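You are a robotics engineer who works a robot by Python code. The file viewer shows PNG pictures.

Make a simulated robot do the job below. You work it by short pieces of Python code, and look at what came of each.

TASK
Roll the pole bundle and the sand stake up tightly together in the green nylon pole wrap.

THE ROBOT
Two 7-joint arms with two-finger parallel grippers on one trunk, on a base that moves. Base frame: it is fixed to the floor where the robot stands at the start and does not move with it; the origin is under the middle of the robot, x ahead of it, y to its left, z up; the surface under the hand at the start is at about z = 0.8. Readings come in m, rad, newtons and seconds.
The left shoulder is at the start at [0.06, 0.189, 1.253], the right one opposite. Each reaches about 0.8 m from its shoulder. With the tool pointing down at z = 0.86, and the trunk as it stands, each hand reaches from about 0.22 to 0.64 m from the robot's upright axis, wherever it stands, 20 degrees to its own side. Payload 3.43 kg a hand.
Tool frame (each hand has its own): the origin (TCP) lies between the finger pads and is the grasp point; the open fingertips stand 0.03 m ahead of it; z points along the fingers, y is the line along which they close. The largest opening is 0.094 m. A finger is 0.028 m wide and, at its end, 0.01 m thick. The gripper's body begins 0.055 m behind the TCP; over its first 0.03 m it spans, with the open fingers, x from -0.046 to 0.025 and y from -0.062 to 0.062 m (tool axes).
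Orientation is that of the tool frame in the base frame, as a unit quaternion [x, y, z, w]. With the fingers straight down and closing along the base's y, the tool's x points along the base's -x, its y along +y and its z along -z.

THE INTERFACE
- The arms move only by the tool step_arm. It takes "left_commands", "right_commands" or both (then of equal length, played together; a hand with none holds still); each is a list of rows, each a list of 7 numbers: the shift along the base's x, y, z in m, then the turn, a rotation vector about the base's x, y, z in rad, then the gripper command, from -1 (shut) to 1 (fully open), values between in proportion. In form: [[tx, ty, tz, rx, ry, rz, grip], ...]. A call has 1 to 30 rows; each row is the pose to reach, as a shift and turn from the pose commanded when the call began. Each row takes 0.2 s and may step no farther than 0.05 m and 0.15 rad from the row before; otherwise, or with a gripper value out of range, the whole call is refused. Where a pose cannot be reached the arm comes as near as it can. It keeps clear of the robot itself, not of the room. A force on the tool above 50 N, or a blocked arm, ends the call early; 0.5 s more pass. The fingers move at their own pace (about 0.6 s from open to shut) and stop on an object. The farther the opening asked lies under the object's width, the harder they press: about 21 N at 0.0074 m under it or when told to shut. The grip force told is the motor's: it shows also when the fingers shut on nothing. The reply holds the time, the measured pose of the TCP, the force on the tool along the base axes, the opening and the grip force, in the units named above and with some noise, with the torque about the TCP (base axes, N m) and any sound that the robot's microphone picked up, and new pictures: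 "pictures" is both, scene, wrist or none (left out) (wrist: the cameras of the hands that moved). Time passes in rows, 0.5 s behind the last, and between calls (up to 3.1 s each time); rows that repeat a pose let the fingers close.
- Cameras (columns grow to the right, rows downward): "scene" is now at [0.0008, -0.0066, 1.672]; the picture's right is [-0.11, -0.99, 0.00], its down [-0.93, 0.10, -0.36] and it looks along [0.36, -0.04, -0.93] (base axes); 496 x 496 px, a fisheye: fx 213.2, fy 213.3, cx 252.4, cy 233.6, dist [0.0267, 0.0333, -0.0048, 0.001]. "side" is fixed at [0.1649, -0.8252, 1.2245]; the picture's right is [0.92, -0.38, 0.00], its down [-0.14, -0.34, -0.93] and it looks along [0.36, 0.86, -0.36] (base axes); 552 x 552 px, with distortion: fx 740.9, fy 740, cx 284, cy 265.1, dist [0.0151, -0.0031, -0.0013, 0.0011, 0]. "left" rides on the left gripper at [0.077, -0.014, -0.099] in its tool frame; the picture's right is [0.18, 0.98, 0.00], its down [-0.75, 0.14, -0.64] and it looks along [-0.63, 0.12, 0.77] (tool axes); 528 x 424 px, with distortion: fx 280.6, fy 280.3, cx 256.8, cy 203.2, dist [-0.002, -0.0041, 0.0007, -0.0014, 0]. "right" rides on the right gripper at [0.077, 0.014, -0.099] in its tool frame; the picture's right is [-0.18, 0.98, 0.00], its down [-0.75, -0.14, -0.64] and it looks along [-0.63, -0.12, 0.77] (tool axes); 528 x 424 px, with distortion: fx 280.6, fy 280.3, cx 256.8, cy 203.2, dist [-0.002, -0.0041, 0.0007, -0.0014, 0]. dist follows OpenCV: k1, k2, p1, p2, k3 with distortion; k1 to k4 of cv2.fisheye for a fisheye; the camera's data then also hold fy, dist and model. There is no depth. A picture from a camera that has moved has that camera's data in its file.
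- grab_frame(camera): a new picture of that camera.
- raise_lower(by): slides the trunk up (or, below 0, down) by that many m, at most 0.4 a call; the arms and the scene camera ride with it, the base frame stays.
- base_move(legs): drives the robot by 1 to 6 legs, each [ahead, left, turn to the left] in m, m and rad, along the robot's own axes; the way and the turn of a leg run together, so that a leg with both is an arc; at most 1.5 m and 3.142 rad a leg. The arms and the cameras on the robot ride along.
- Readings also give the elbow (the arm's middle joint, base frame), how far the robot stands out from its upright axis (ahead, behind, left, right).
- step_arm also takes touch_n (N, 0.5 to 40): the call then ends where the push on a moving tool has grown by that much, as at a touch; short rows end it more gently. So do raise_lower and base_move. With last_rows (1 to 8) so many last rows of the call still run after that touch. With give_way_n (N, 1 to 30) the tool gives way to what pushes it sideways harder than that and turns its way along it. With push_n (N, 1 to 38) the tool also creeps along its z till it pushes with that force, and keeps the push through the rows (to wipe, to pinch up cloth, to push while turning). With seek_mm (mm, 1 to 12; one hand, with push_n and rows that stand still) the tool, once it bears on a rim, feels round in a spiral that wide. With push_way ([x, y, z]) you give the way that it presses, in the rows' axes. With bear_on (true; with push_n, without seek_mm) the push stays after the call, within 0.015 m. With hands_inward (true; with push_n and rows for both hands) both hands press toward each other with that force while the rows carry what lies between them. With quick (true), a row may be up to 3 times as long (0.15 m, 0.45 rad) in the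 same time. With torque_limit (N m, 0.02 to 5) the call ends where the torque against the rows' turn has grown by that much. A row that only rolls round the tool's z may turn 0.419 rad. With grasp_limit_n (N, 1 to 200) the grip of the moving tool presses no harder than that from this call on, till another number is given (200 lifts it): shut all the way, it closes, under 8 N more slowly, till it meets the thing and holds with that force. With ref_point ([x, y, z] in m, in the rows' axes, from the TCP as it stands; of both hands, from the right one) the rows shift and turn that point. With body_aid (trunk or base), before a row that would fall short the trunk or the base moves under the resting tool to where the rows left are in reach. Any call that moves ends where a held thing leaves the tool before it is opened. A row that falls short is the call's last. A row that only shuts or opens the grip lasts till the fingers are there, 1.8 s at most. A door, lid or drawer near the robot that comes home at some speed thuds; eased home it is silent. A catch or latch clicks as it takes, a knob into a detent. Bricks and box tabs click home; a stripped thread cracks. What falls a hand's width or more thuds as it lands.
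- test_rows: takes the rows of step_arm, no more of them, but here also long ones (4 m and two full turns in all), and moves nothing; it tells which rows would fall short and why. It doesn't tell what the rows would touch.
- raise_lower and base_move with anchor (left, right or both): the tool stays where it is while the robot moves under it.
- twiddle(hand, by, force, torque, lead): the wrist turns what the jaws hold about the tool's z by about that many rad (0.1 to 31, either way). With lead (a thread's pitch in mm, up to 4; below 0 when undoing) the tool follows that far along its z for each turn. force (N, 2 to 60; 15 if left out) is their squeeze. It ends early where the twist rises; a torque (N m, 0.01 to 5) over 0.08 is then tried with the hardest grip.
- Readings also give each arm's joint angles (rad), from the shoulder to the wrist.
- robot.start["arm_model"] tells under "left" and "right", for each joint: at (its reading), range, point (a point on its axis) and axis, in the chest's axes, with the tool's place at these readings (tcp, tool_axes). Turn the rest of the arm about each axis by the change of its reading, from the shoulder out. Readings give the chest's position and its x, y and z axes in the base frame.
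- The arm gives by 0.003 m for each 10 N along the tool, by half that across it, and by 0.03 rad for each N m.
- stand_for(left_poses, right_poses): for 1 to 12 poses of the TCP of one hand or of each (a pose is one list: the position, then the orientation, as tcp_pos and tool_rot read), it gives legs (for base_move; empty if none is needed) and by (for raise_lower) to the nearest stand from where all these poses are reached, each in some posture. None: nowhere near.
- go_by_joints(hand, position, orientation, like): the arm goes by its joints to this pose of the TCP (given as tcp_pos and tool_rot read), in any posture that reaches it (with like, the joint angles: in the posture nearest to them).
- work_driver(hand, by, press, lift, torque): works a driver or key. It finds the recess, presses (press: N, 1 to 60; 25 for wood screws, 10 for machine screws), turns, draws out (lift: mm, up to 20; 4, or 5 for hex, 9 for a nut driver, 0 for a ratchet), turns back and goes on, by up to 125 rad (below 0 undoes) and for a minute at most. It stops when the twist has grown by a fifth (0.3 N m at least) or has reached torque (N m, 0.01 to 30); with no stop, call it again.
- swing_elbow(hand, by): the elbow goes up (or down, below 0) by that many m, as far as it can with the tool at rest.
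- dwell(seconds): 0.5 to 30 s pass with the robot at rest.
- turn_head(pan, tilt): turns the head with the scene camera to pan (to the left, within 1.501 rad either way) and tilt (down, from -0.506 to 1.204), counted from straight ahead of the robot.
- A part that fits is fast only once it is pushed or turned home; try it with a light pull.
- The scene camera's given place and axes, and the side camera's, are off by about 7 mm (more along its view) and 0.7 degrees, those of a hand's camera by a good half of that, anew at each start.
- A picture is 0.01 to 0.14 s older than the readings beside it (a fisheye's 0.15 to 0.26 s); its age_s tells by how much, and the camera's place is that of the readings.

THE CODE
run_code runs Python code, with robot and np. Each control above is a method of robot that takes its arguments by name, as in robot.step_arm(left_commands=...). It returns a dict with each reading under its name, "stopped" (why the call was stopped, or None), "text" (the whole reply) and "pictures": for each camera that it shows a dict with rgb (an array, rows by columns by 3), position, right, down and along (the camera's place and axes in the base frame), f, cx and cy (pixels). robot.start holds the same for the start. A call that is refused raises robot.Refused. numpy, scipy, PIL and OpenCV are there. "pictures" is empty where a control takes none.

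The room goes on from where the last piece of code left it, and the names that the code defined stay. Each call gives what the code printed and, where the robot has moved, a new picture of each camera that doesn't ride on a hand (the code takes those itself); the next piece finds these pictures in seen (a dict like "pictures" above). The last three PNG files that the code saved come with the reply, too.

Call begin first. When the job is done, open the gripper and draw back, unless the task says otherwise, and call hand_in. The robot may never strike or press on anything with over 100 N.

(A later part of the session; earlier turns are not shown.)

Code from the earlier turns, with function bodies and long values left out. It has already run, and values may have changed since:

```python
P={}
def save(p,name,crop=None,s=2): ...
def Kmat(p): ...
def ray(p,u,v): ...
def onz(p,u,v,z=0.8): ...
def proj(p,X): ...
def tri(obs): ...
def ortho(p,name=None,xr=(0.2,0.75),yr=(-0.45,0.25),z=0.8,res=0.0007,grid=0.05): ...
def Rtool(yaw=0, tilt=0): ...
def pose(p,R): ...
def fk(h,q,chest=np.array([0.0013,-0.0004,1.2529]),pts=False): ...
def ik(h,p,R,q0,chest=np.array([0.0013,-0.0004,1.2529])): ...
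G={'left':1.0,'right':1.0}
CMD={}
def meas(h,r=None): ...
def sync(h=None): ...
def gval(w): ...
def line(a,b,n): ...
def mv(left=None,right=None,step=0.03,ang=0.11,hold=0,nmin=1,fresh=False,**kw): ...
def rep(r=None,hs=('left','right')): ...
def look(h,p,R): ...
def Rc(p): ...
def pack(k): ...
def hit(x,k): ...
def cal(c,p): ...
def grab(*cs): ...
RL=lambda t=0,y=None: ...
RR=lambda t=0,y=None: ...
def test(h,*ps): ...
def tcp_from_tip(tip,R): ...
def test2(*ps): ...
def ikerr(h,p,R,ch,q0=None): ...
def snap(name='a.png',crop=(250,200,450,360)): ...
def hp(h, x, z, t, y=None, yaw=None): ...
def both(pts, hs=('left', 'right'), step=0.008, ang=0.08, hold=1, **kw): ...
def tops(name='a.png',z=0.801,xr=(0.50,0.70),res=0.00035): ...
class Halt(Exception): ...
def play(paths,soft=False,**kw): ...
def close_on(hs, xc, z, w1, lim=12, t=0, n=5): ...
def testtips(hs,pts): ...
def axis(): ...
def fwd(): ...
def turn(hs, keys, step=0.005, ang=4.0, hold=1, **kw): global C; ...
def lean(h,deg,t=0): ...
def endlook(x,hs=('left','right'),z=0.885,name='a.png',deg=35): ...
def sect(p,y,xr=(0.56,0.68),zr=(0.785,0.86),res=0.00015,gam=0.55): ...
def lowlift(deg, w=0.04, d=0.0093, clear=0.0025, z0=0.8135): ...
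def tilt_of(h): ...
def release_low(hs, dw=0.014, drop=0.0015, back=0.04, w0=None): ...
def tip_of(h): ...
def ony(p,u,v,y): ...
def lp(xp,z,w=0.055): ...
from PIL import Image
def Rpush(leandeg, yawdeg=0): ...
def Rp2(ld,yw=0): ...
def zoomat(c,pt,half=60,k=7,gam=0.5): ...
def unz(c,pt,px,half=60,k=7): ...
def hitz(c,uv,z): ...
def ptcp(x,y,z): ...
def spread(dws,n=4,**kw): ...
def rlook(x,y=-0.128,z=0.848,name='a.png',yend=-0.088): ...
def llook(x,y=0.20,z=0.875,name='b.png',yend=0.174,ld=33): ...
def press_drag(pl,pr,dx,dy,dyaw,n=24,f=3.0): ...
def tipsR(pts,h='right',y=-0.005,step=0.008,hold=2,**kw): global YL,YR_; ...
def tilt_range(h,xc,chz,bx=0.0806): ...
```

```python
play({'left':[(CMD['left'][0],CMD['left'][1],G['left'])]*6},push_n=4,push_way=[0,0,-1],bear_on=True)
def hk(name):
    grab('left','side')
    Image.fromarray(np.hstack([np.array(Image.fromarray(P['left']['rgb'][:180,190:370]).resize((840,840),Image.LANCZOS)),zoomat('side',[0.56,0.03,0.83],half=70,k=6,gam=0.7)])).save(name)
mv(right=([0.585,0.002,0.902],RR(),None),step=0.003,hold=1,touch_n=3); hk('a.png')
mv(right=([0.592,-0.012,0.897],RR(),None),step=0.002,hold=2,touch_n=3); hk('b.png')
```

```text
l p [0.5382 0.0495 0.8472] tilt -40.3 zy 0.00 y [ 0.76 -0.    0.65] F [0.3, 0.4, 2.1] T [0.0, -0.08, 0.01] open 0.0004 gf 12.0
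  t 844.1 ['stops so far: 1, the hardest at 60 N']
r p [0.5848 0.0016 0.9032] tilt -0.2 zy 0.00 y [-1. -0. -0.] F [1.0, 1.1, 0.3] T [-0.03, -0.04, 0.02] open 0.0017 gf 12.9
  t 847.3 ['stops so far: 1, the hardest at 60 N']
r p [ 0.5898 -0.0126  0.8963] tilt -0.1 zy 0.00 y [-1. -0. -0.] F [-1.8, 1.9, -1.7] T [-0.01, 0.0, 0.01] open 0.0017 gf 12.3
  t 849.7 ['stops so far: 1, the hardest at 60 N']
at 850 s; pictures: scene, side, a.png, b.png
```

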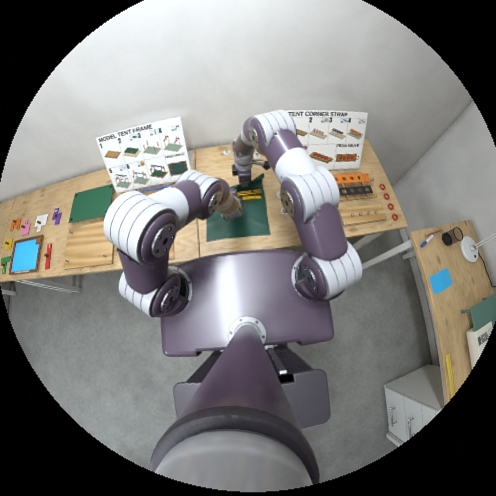

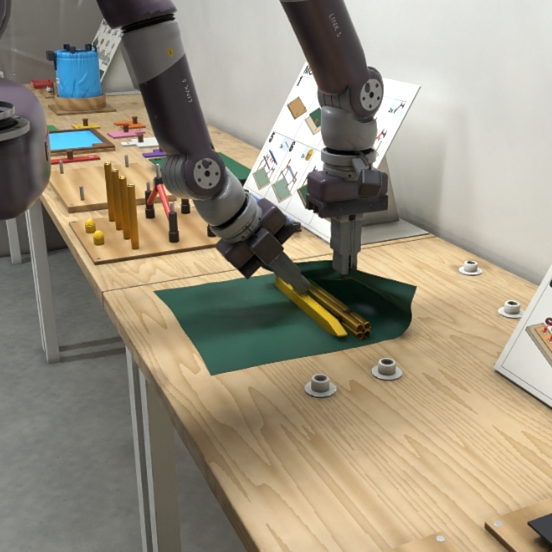

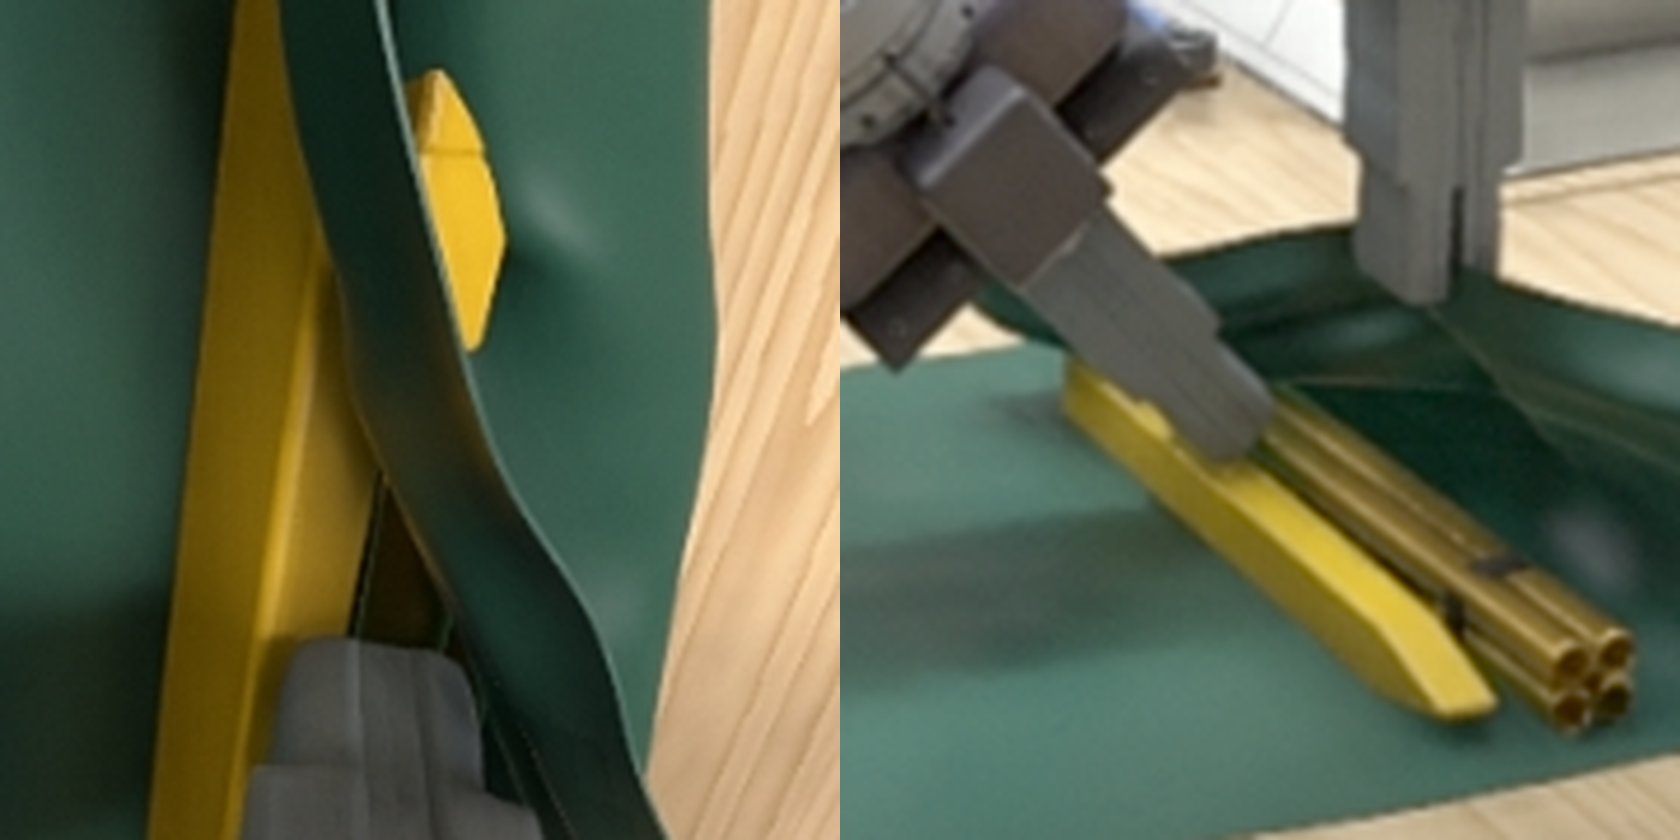

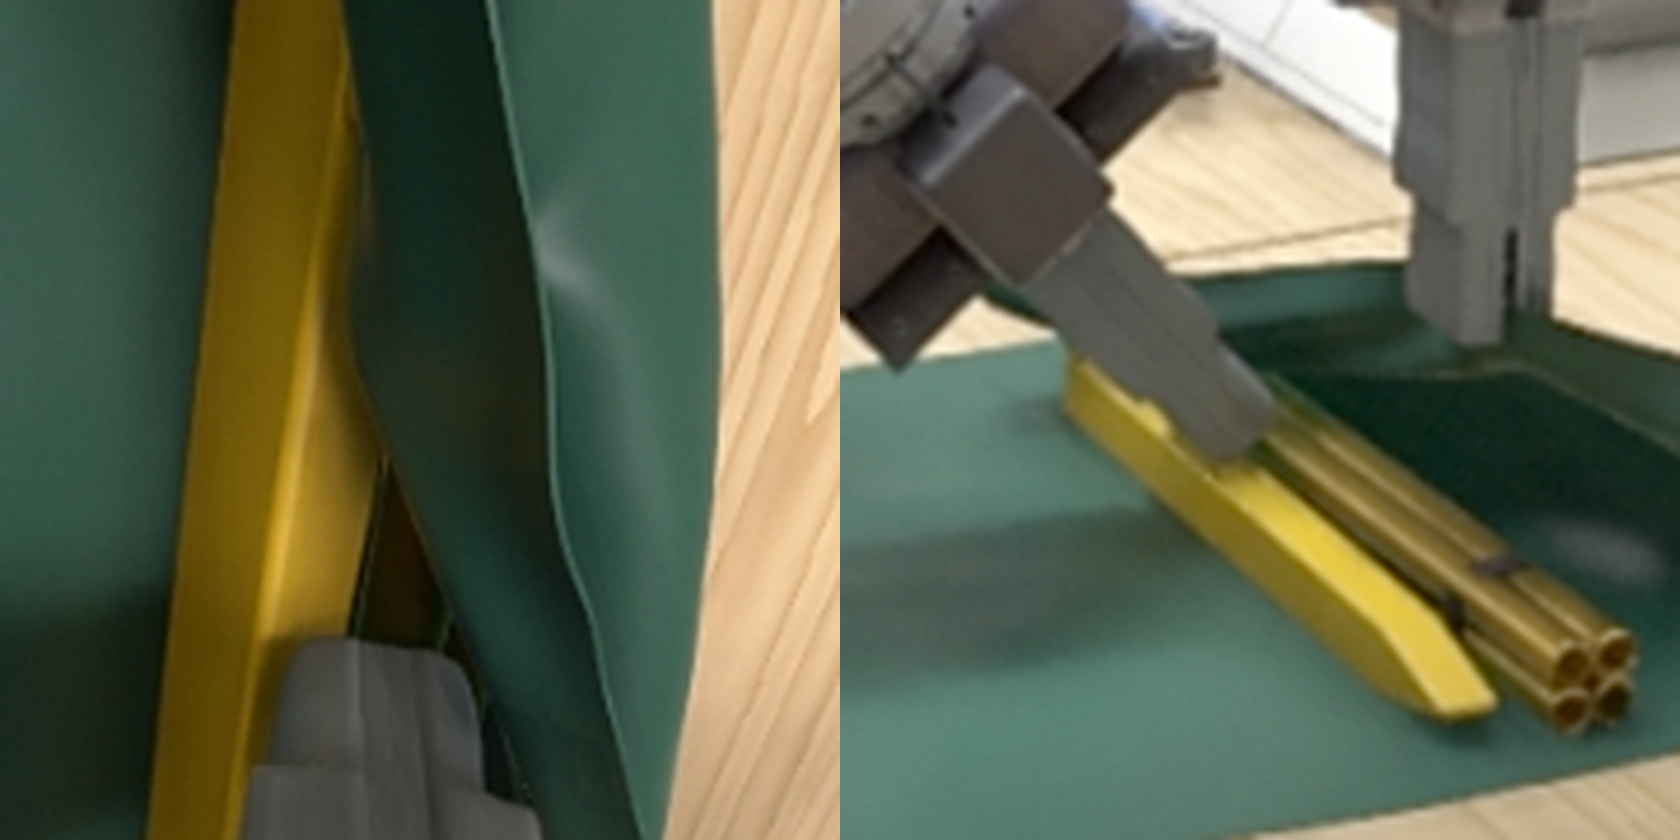

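```python
mv(right=([0.58,0.012,0.915],RR(),None),step=0.003,hold=1,touch_n=3); hk('a.png')
mv(right=([0.565,0.015,0.93],RR(),None),step=0.002,hold=2,touch_n=3); hk('b.png')
```

```text
r p [0.5801 0.0109 0.9146] tilt -0.1 zy -0.00 y [-1. -0. -0.] F [-0.2, -0.6, -0.6] T [-0.03, 0.04, 0.02] open 0.0017 gf 12.3
  t 852.4 ['stops so far: 1, the hardest at 60 N']
r p [0.565  0.0145 0.9291] tilt -0.1 zy -0.00 y [-1. -0. -0.] F [-1.2, 1.3, -0.6] T [-0.04, -0.02, -0.01] open 0.0017 gf 12.4
  t 855.7 ['stops so far: 1, the hardest at 60 N']
at 856 s; pictures: scene, side, a.png, b.png
```

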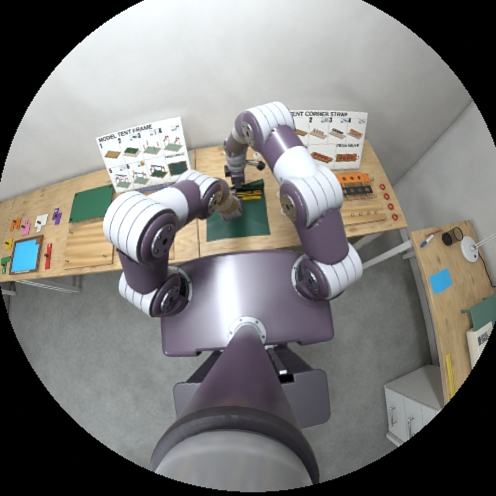

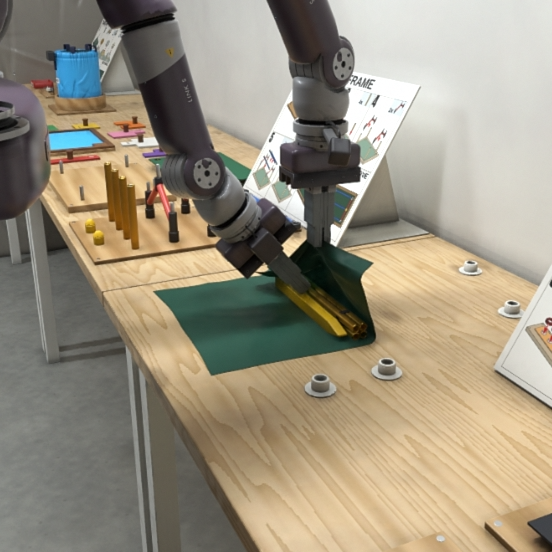

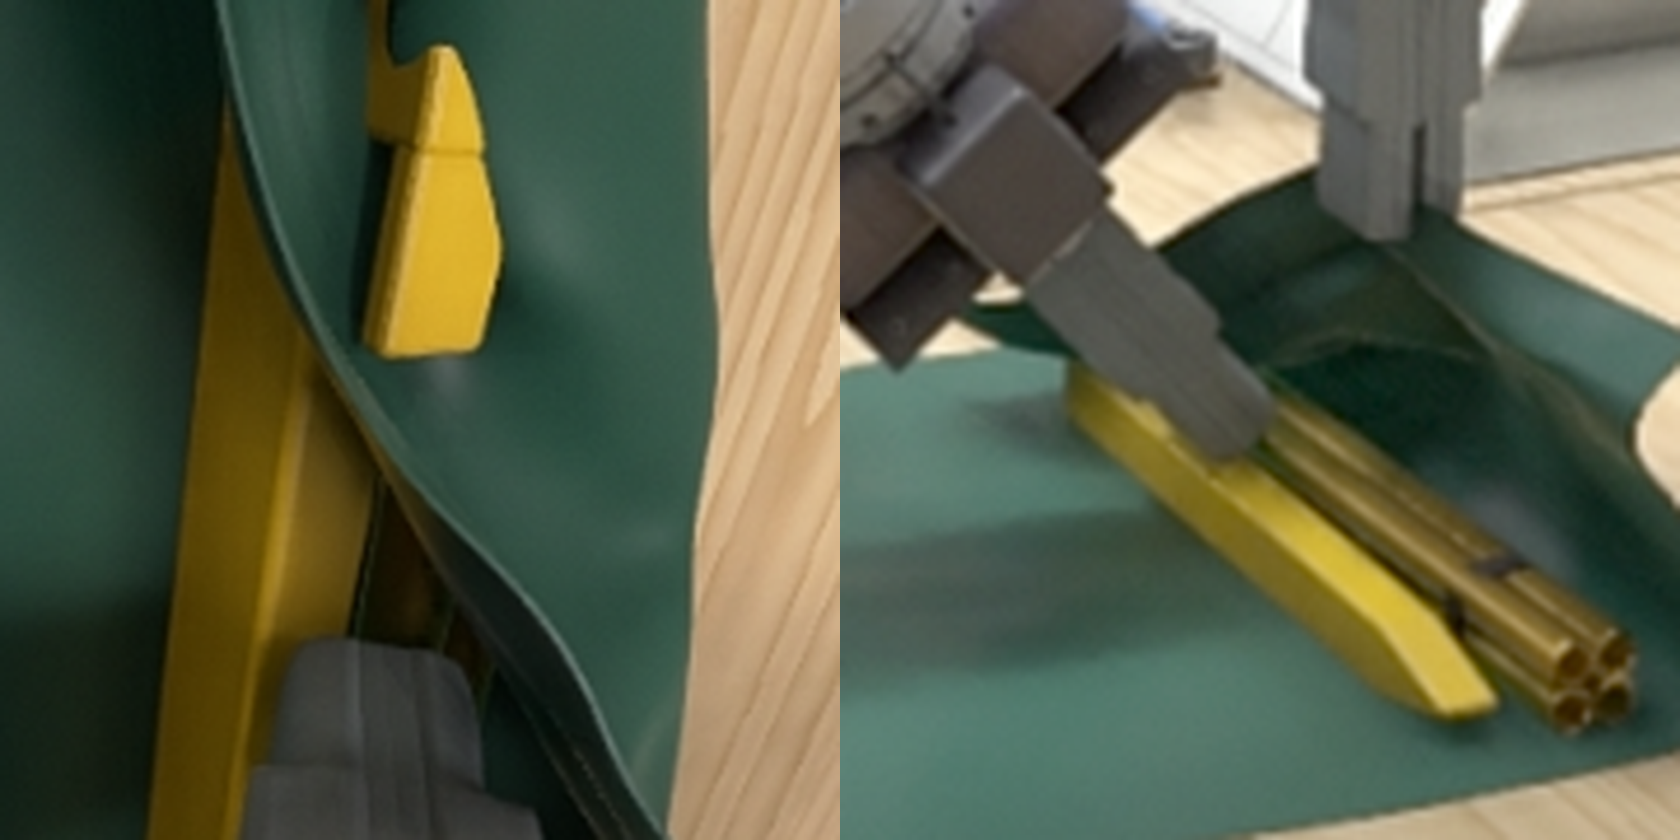

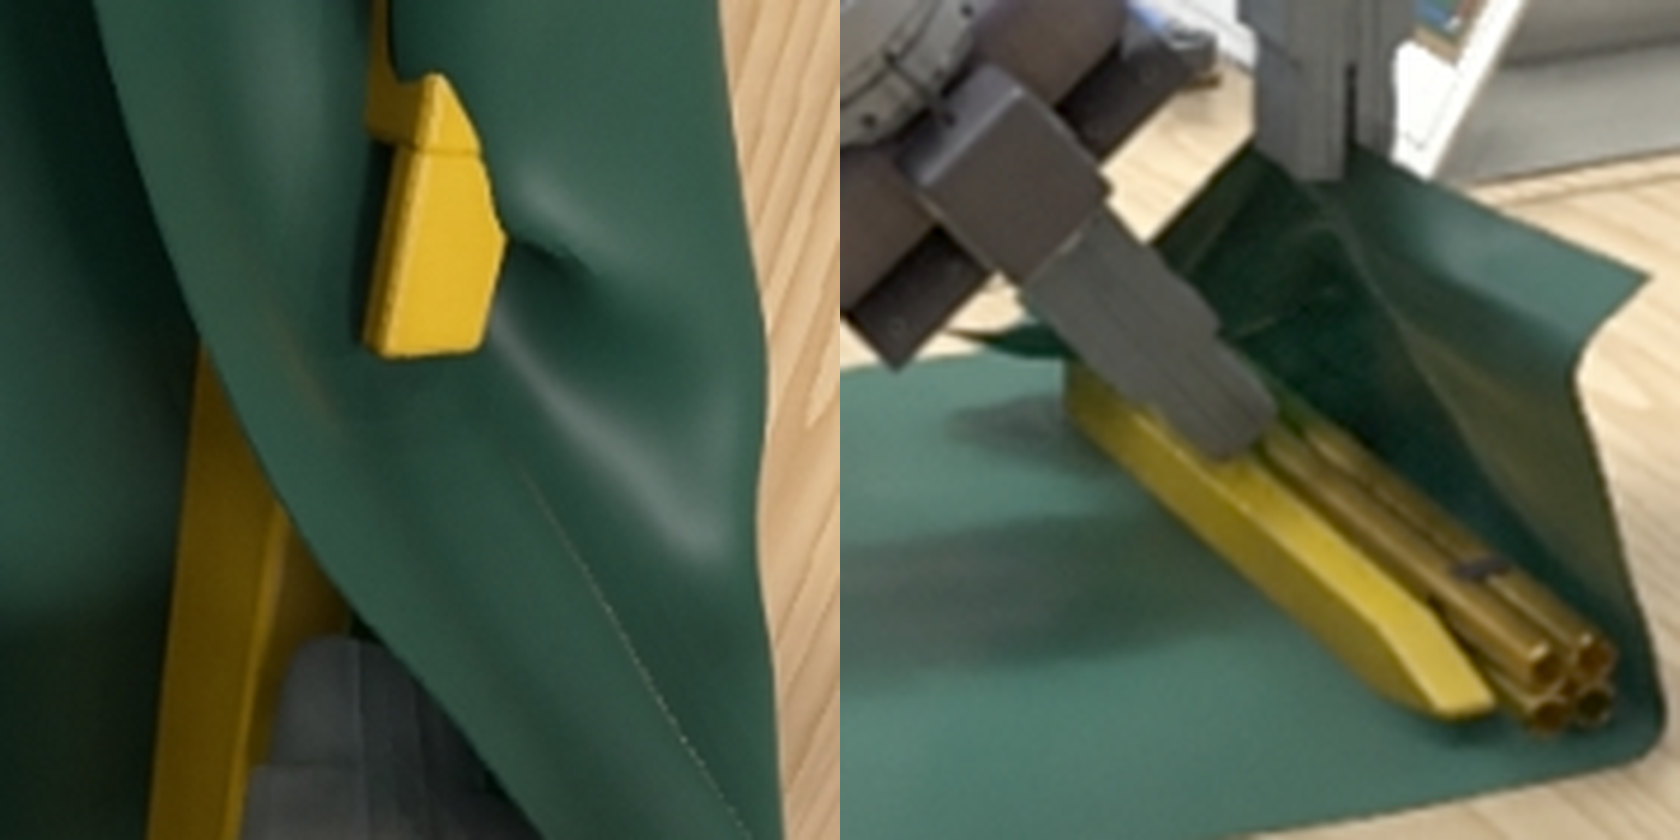

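```python
sync('left')
play({'left':[(CMD['left'][0],CMD['left'][1],G['left'])]*8},push_n=11,push_way=[0,0,-1],bear_on=True)
mv(right=([0.60,0.012,0.905],RR(),None),step=0.004,hold=0,verbose=False)
mv(right=([0.622,0.006,0.885],RR(),None),step=0.003,hold=2,touch_n=5,grasp_limit_n=200); hk('a.png')
for k in range(1,5):
    r=mv(right=(np.array([0.622,0.006,0.885])+np.array([0.55,-0.83,0])*0.004*k,RR(),None),step=0.002,hold=3,verbose=False)
    F=np.array(r['right_mean force']); print(k,r['right_tcp_pos'],F,r['left_ft_force'],r['right_opening'])
    if np.linalg.norm(F)>7: break
hk('b.png')
```

```text
l p [0.5377 0.0493 0.8397] tilt -40.4 zy 0.01 y [ 0.76 -0.    0.65] F [-1.5, 0.0, 8.0] T [0.07, -0.09, -0.02] open 0.0004 gf 11.8
  t 857.8 ['stops so far: 1, the hardest at 60 N']
r p [0.622  0.0048 0.8859] tilt -0.1 zy -0.00 y [-1. -0. -0.] F [0.4, -0.1, 0.1] T [-0.01, 0.01, 0.01] open 0.0016 gf 21.2
  t 864.3 ['stops so far: 1, the hardest at 60 N']
1 [0.6239, 0.0033, 0.886] [ 0.55 -0.33  0.02] [-0.8, 1.7, 11.2] 0.0016
2 [0.6252, -0.0017, 0.8864] [-0.18 -0.09  0.2 ] [-1.2, 2.0, 11.6] 0.0016
3 [0.6271, -0.0049, 0.8851] [-0.3   0.    0.05] [0.0, 1.6, 9.9] 0.0016
4 [0.6304, -0.008, 0.8859] [-0.09 -0.17 -0.06] [-1.5, 1.9, 10.7] 0.0016
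at 870 s; pictures: scene, side, a.png, b.png
```

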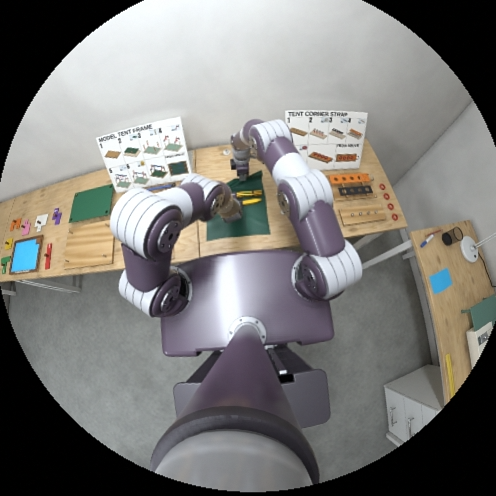

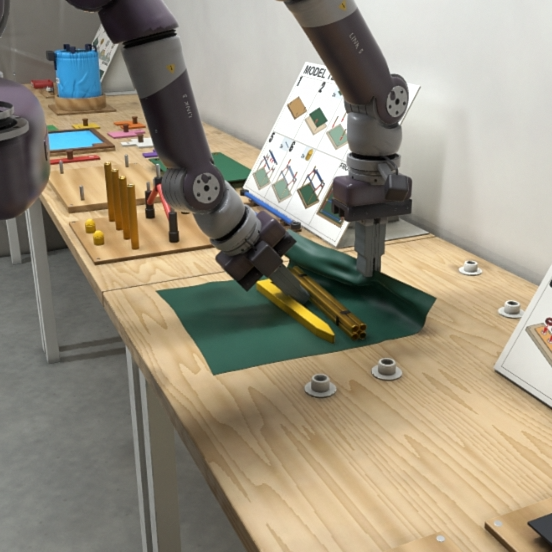

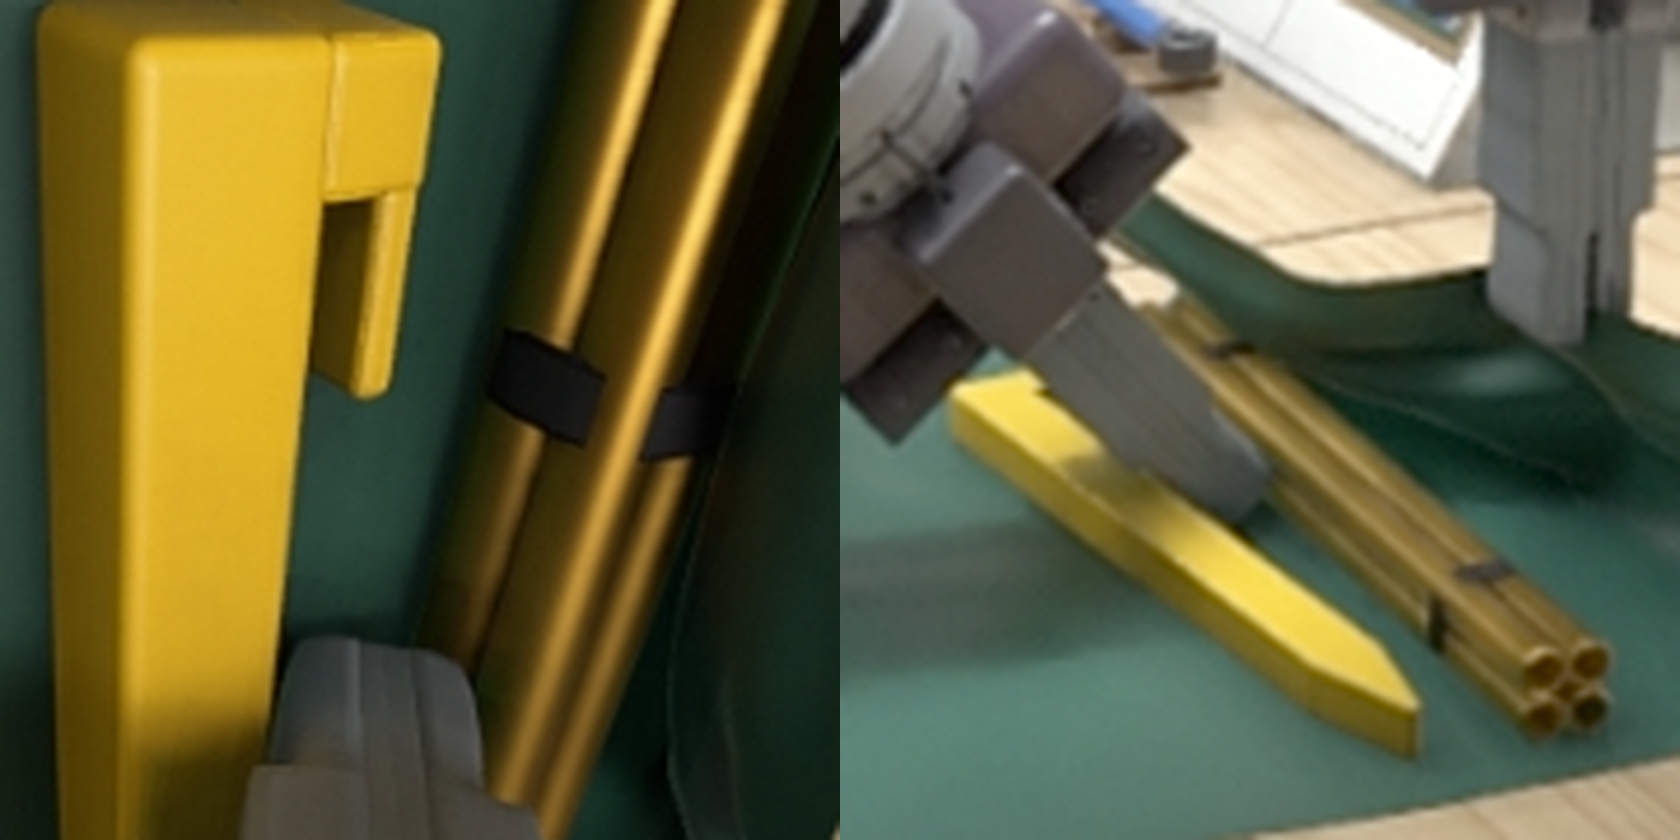

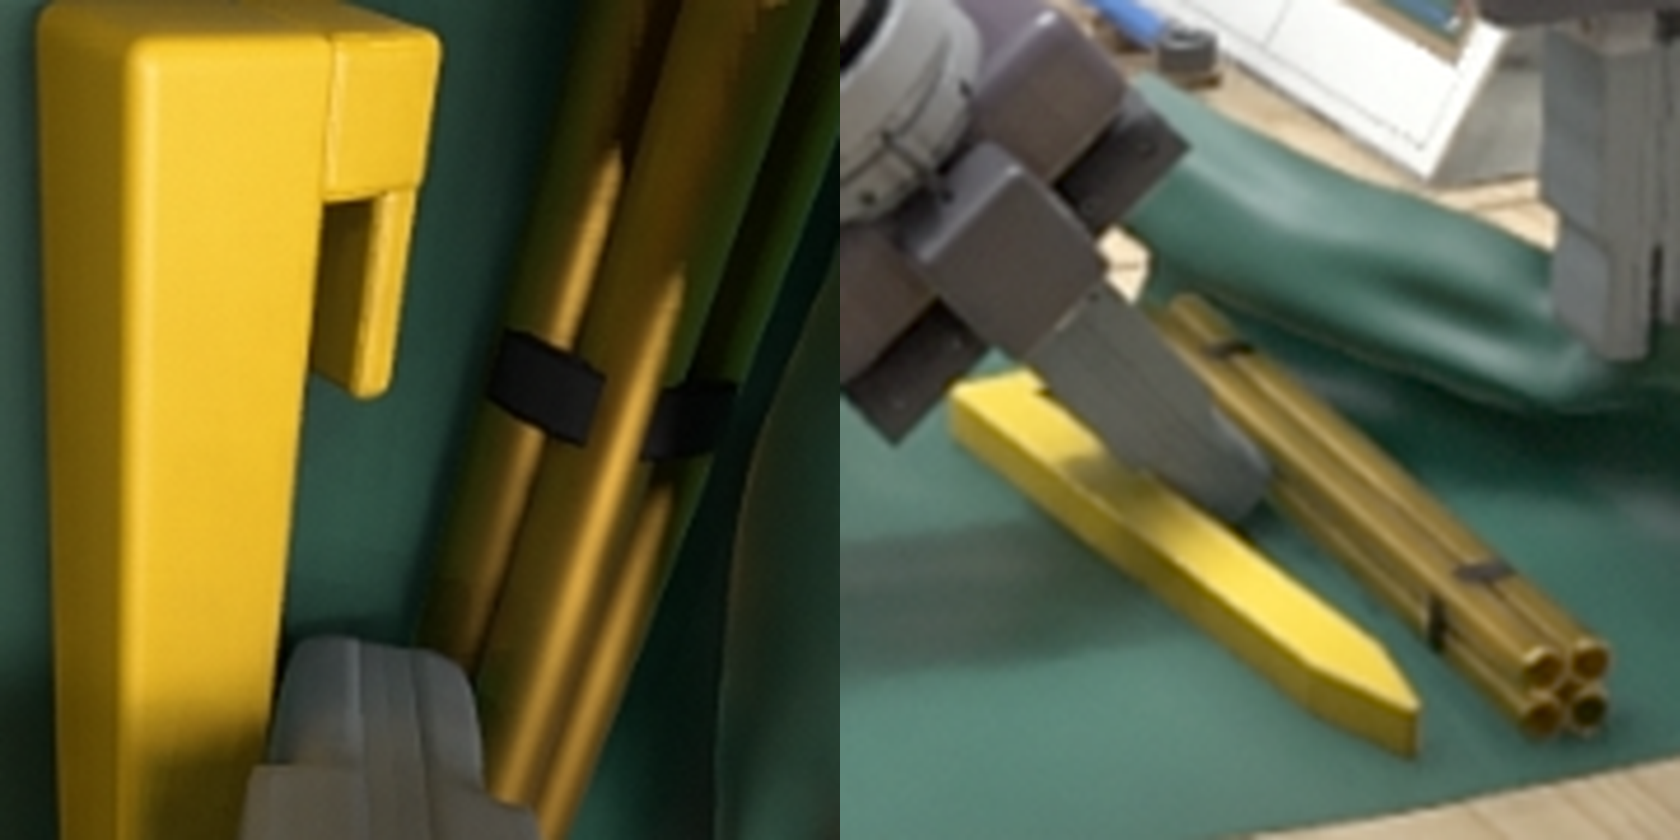

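```python
sync('left')
mv(left=(CMD['left'][0]+[-0.012,0,0.03],None,None),step=0.003,hold=0,verbose=False)
mv(left=([0.48,0.10,0.92],None,None),step=0.01,hold=0,verbose=False)
mv(left=([0.50,0.15,0.96],RL(),None),step=0.008,ang=0.03,hold=0,verbose=False)
mv(right=([0.655,0.008,0.88],RR(),None),step=0.004,hold=0,verbose=False)
mv(right=([0.668,0.012,0.84],RR(),None),step=0.004,hold=3)
mv(left=([0.56,0.15,0.96],RL(),1),step=0.012,hold=1,verbose=False)
snap('a.png',crop=(140,200,460,390))
```

```text
r p [0.6676 0.0118 0.8408] tilt -0.0 zy 0.00 y [-1. -0.  0.] F [-0.4, -0.2, -0.8] T [0.01, 0.01, 0.0] open 0.0016 gf 20.7
  t 886.1 ['stops so far: 1, the hardest at 60 N']
at 888 s; pictures: scene, side, a.png
```

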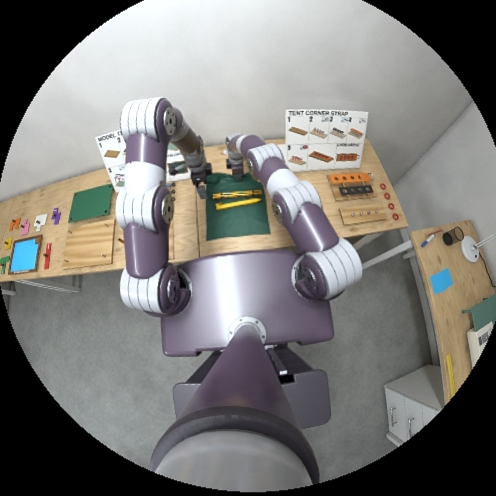

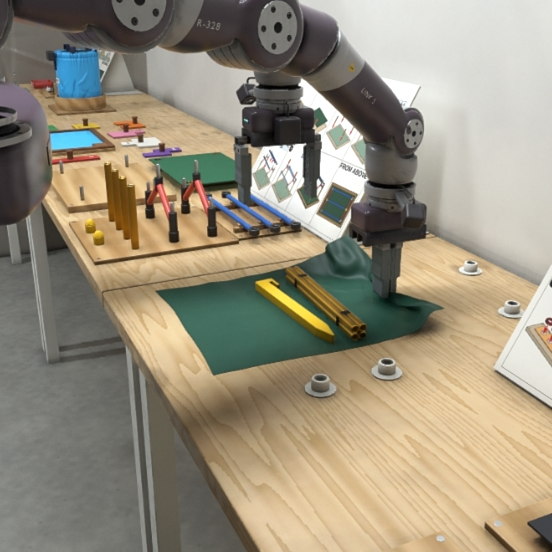

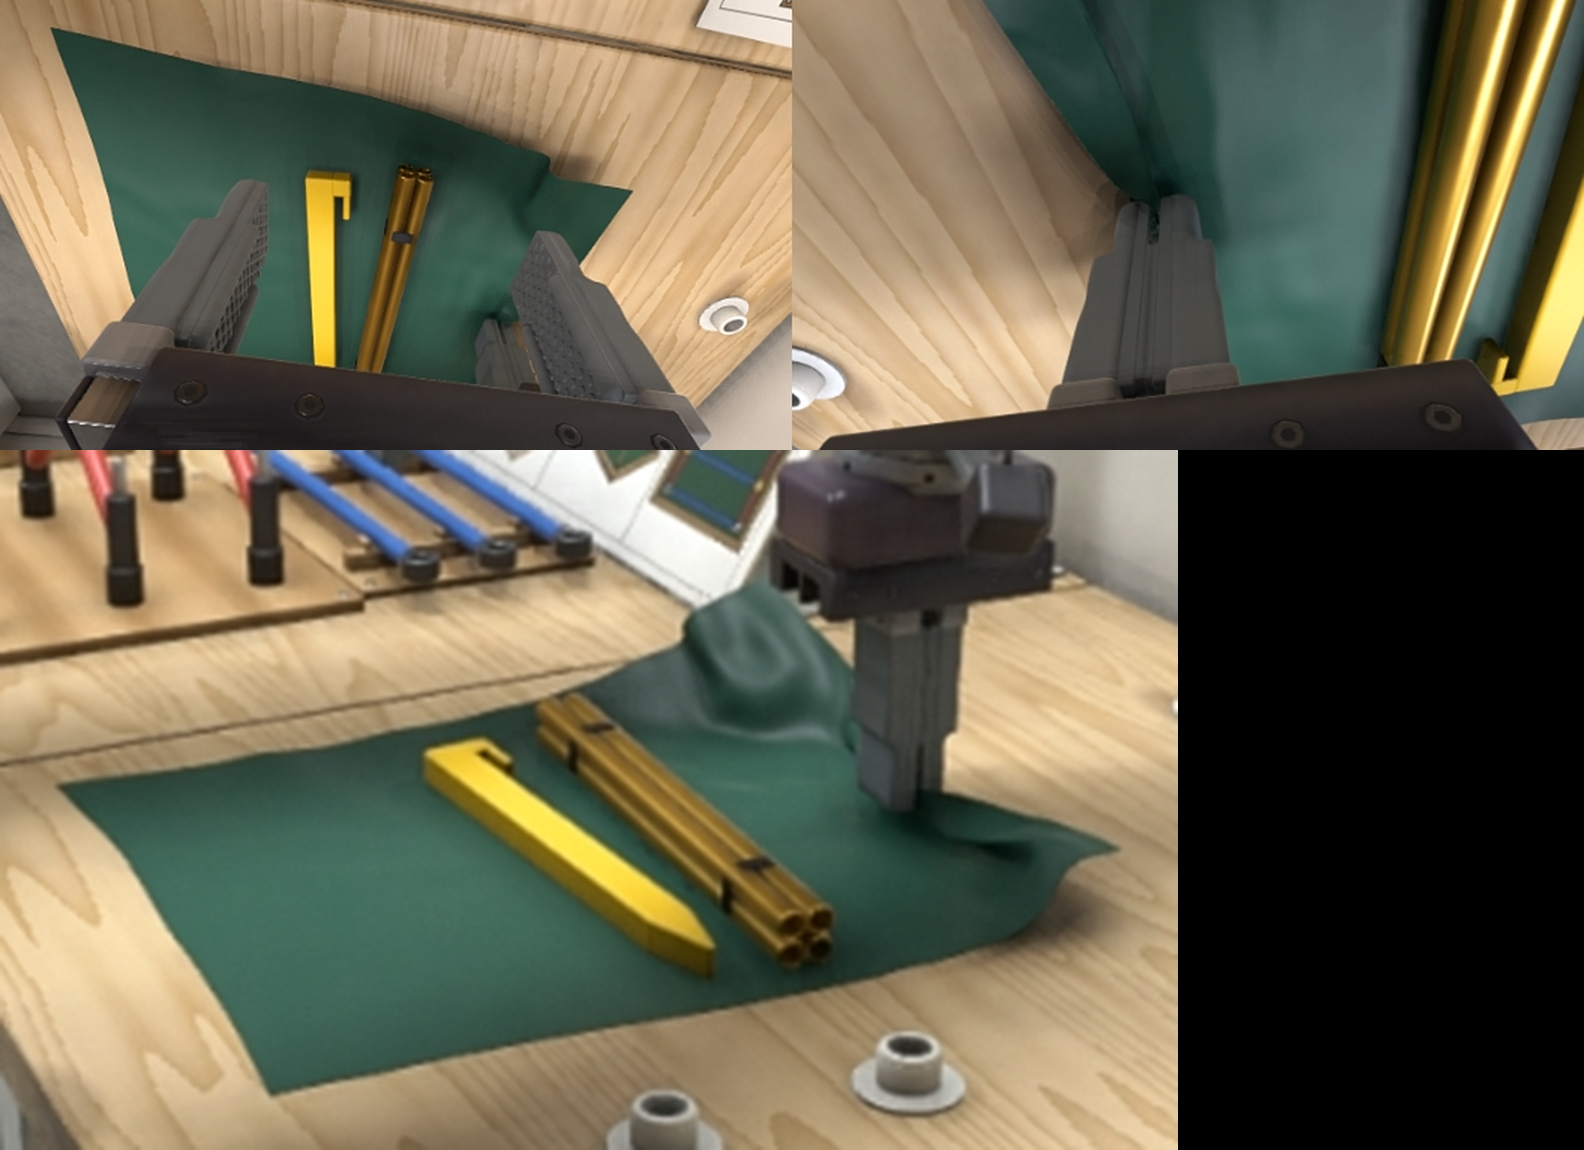

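```python
mv(right=(None,None,gval(0.02)),hold=4,verbose=False)
mv(right=([0.665,0.012,0.90],None,None),step=0.008,verbose=False)
mv(left=([0.58,0.14,0.98],RL(),1),right=([0.58,-0.07,0.98],RR(),1),step=0.015,hold=3,verbose=False)
grab('left','right','side'); tops('a.png',xr=(0.46,0.73))
mv(left=([0.45,0.14,0.98],RL(),1),right=([0.45,-0.07,0.98],RR(),1),step=0.015,hold=3,verbose=False)
grab('left','right','side'); tops('b.png',xr=(0.27,0.47))
```

```text
at 897 s; pictures: scene, side, a.png, b.png
```

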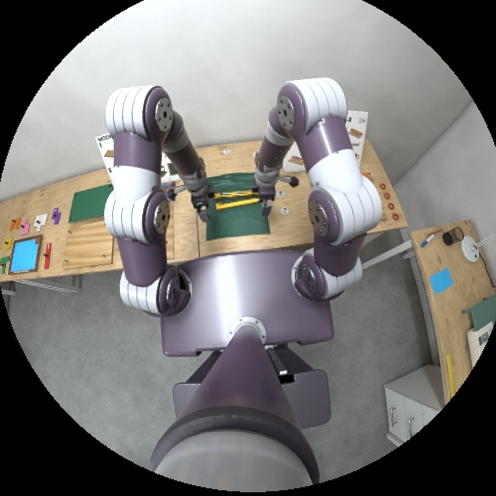

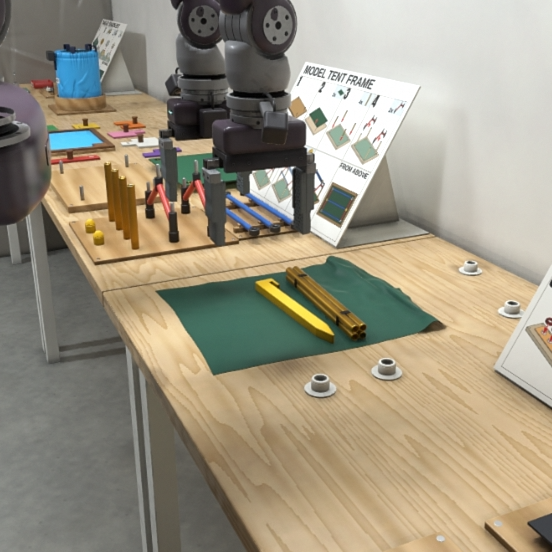

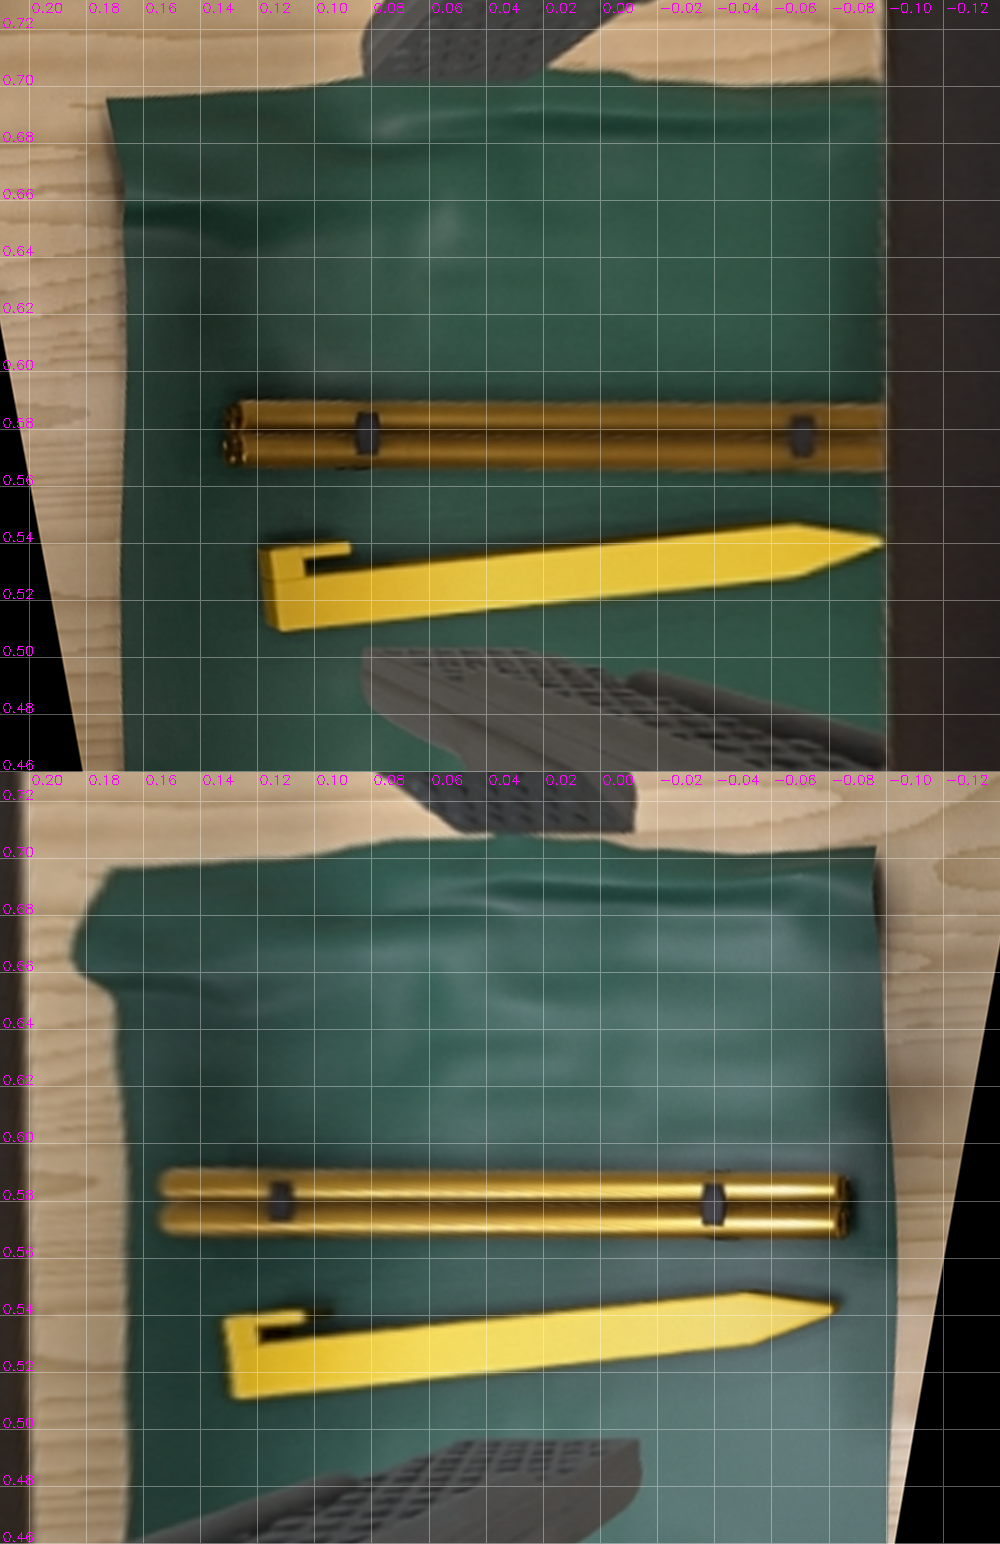

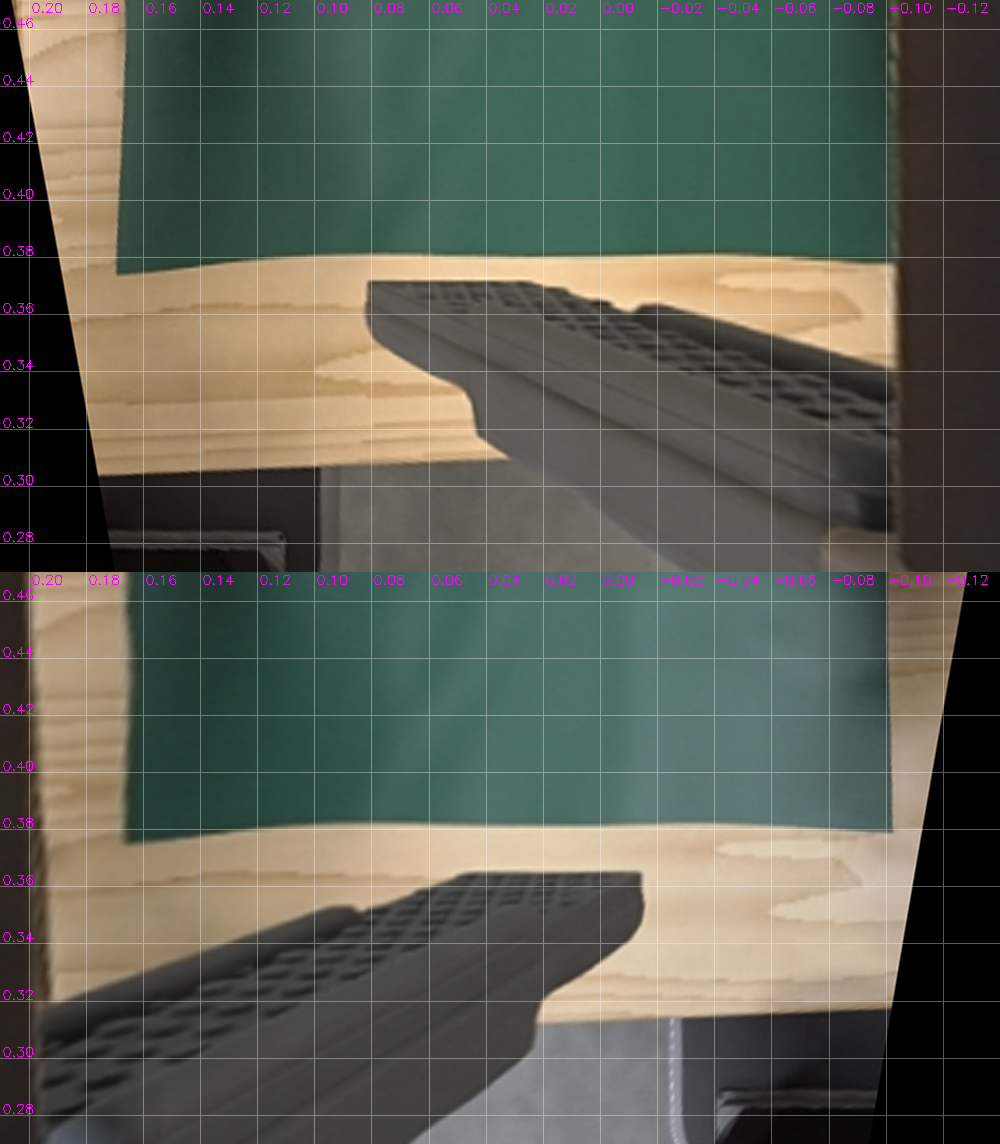

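```python
YAW=0.0
mv(left=([0.42,0.125,0.93],RL(),gval(0.02)),right=([0.42,-0.06,0.93],RR(),gval(0.02)),step=0.015,hold=1,verbose=False)
press_drag((0.42,0.125),(0.42,-0.06),-0.045,0.0,-0.8,n=16)
mv(left=([0.45,0.13,0.93],RL(),1),right=([0.45,-0.07,0.93],RR(),1),step=0.015,hold=0,verbose=False)
mv(left=([0.56,0.14,0.97],RL(),1),right=([0.56,-0.07,0.97],RR(),1),step=0.015,hold=3,verbose=False)
grab('left','right','side'); tops('a.png',xr=(0.44,0.68))
Image.fromarray(np.vstack([ortho(P[c],xr=(0.45,0.56),yr=(-0.12,0.18),res=0.0002,grid=0.01,z=z) for c,z in(('left',0.814),('right',0.814),('left',0.8185),('right',0.8185))][:2])).save('b.png')
```

```text
l p [0.4203 0.1254 0.831 ] tilt 0.2 zy 0.00 y [ 1. -0. -0.] F [-0.7, 0.2, 2.9] T [0.0, -0.04, -0.03] open 0.02 gf 0.1
r p [ 0.4204 -0.0601  0.8301] tilt 0.0 zy 0.00 y [-1. -0. -0.] F [0.8, -1.2, 3.9] T [-0.04, -0.02, 0.0] open 0.0204 gf 0.1
  t 903.6 ['stops so far: 1, the hardest at 60 N']
l p [0.3767 0.1257 0.8299] tilt 0.3 zy 0.00 y [ 1.   -0.01 -0.01] F [0.5, -0.4, 2.4] T [-0.01, -0.05, 0.02] open 0.0203 gf 0.7
r p [ 0.3724 -0.0606  0.8306] tilt 0.1 zy 0.00 y [-1.    0.01  0.  ] F [1.1, -0.9, 2.0] T [-0.01, -0.04, -0.04] open 0.0204 gf 0.1
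  t 907.4 ['stops so far: 1, the hardest at 60 N']
at 913 s; pictures: scene, side, a.png, b.png
```

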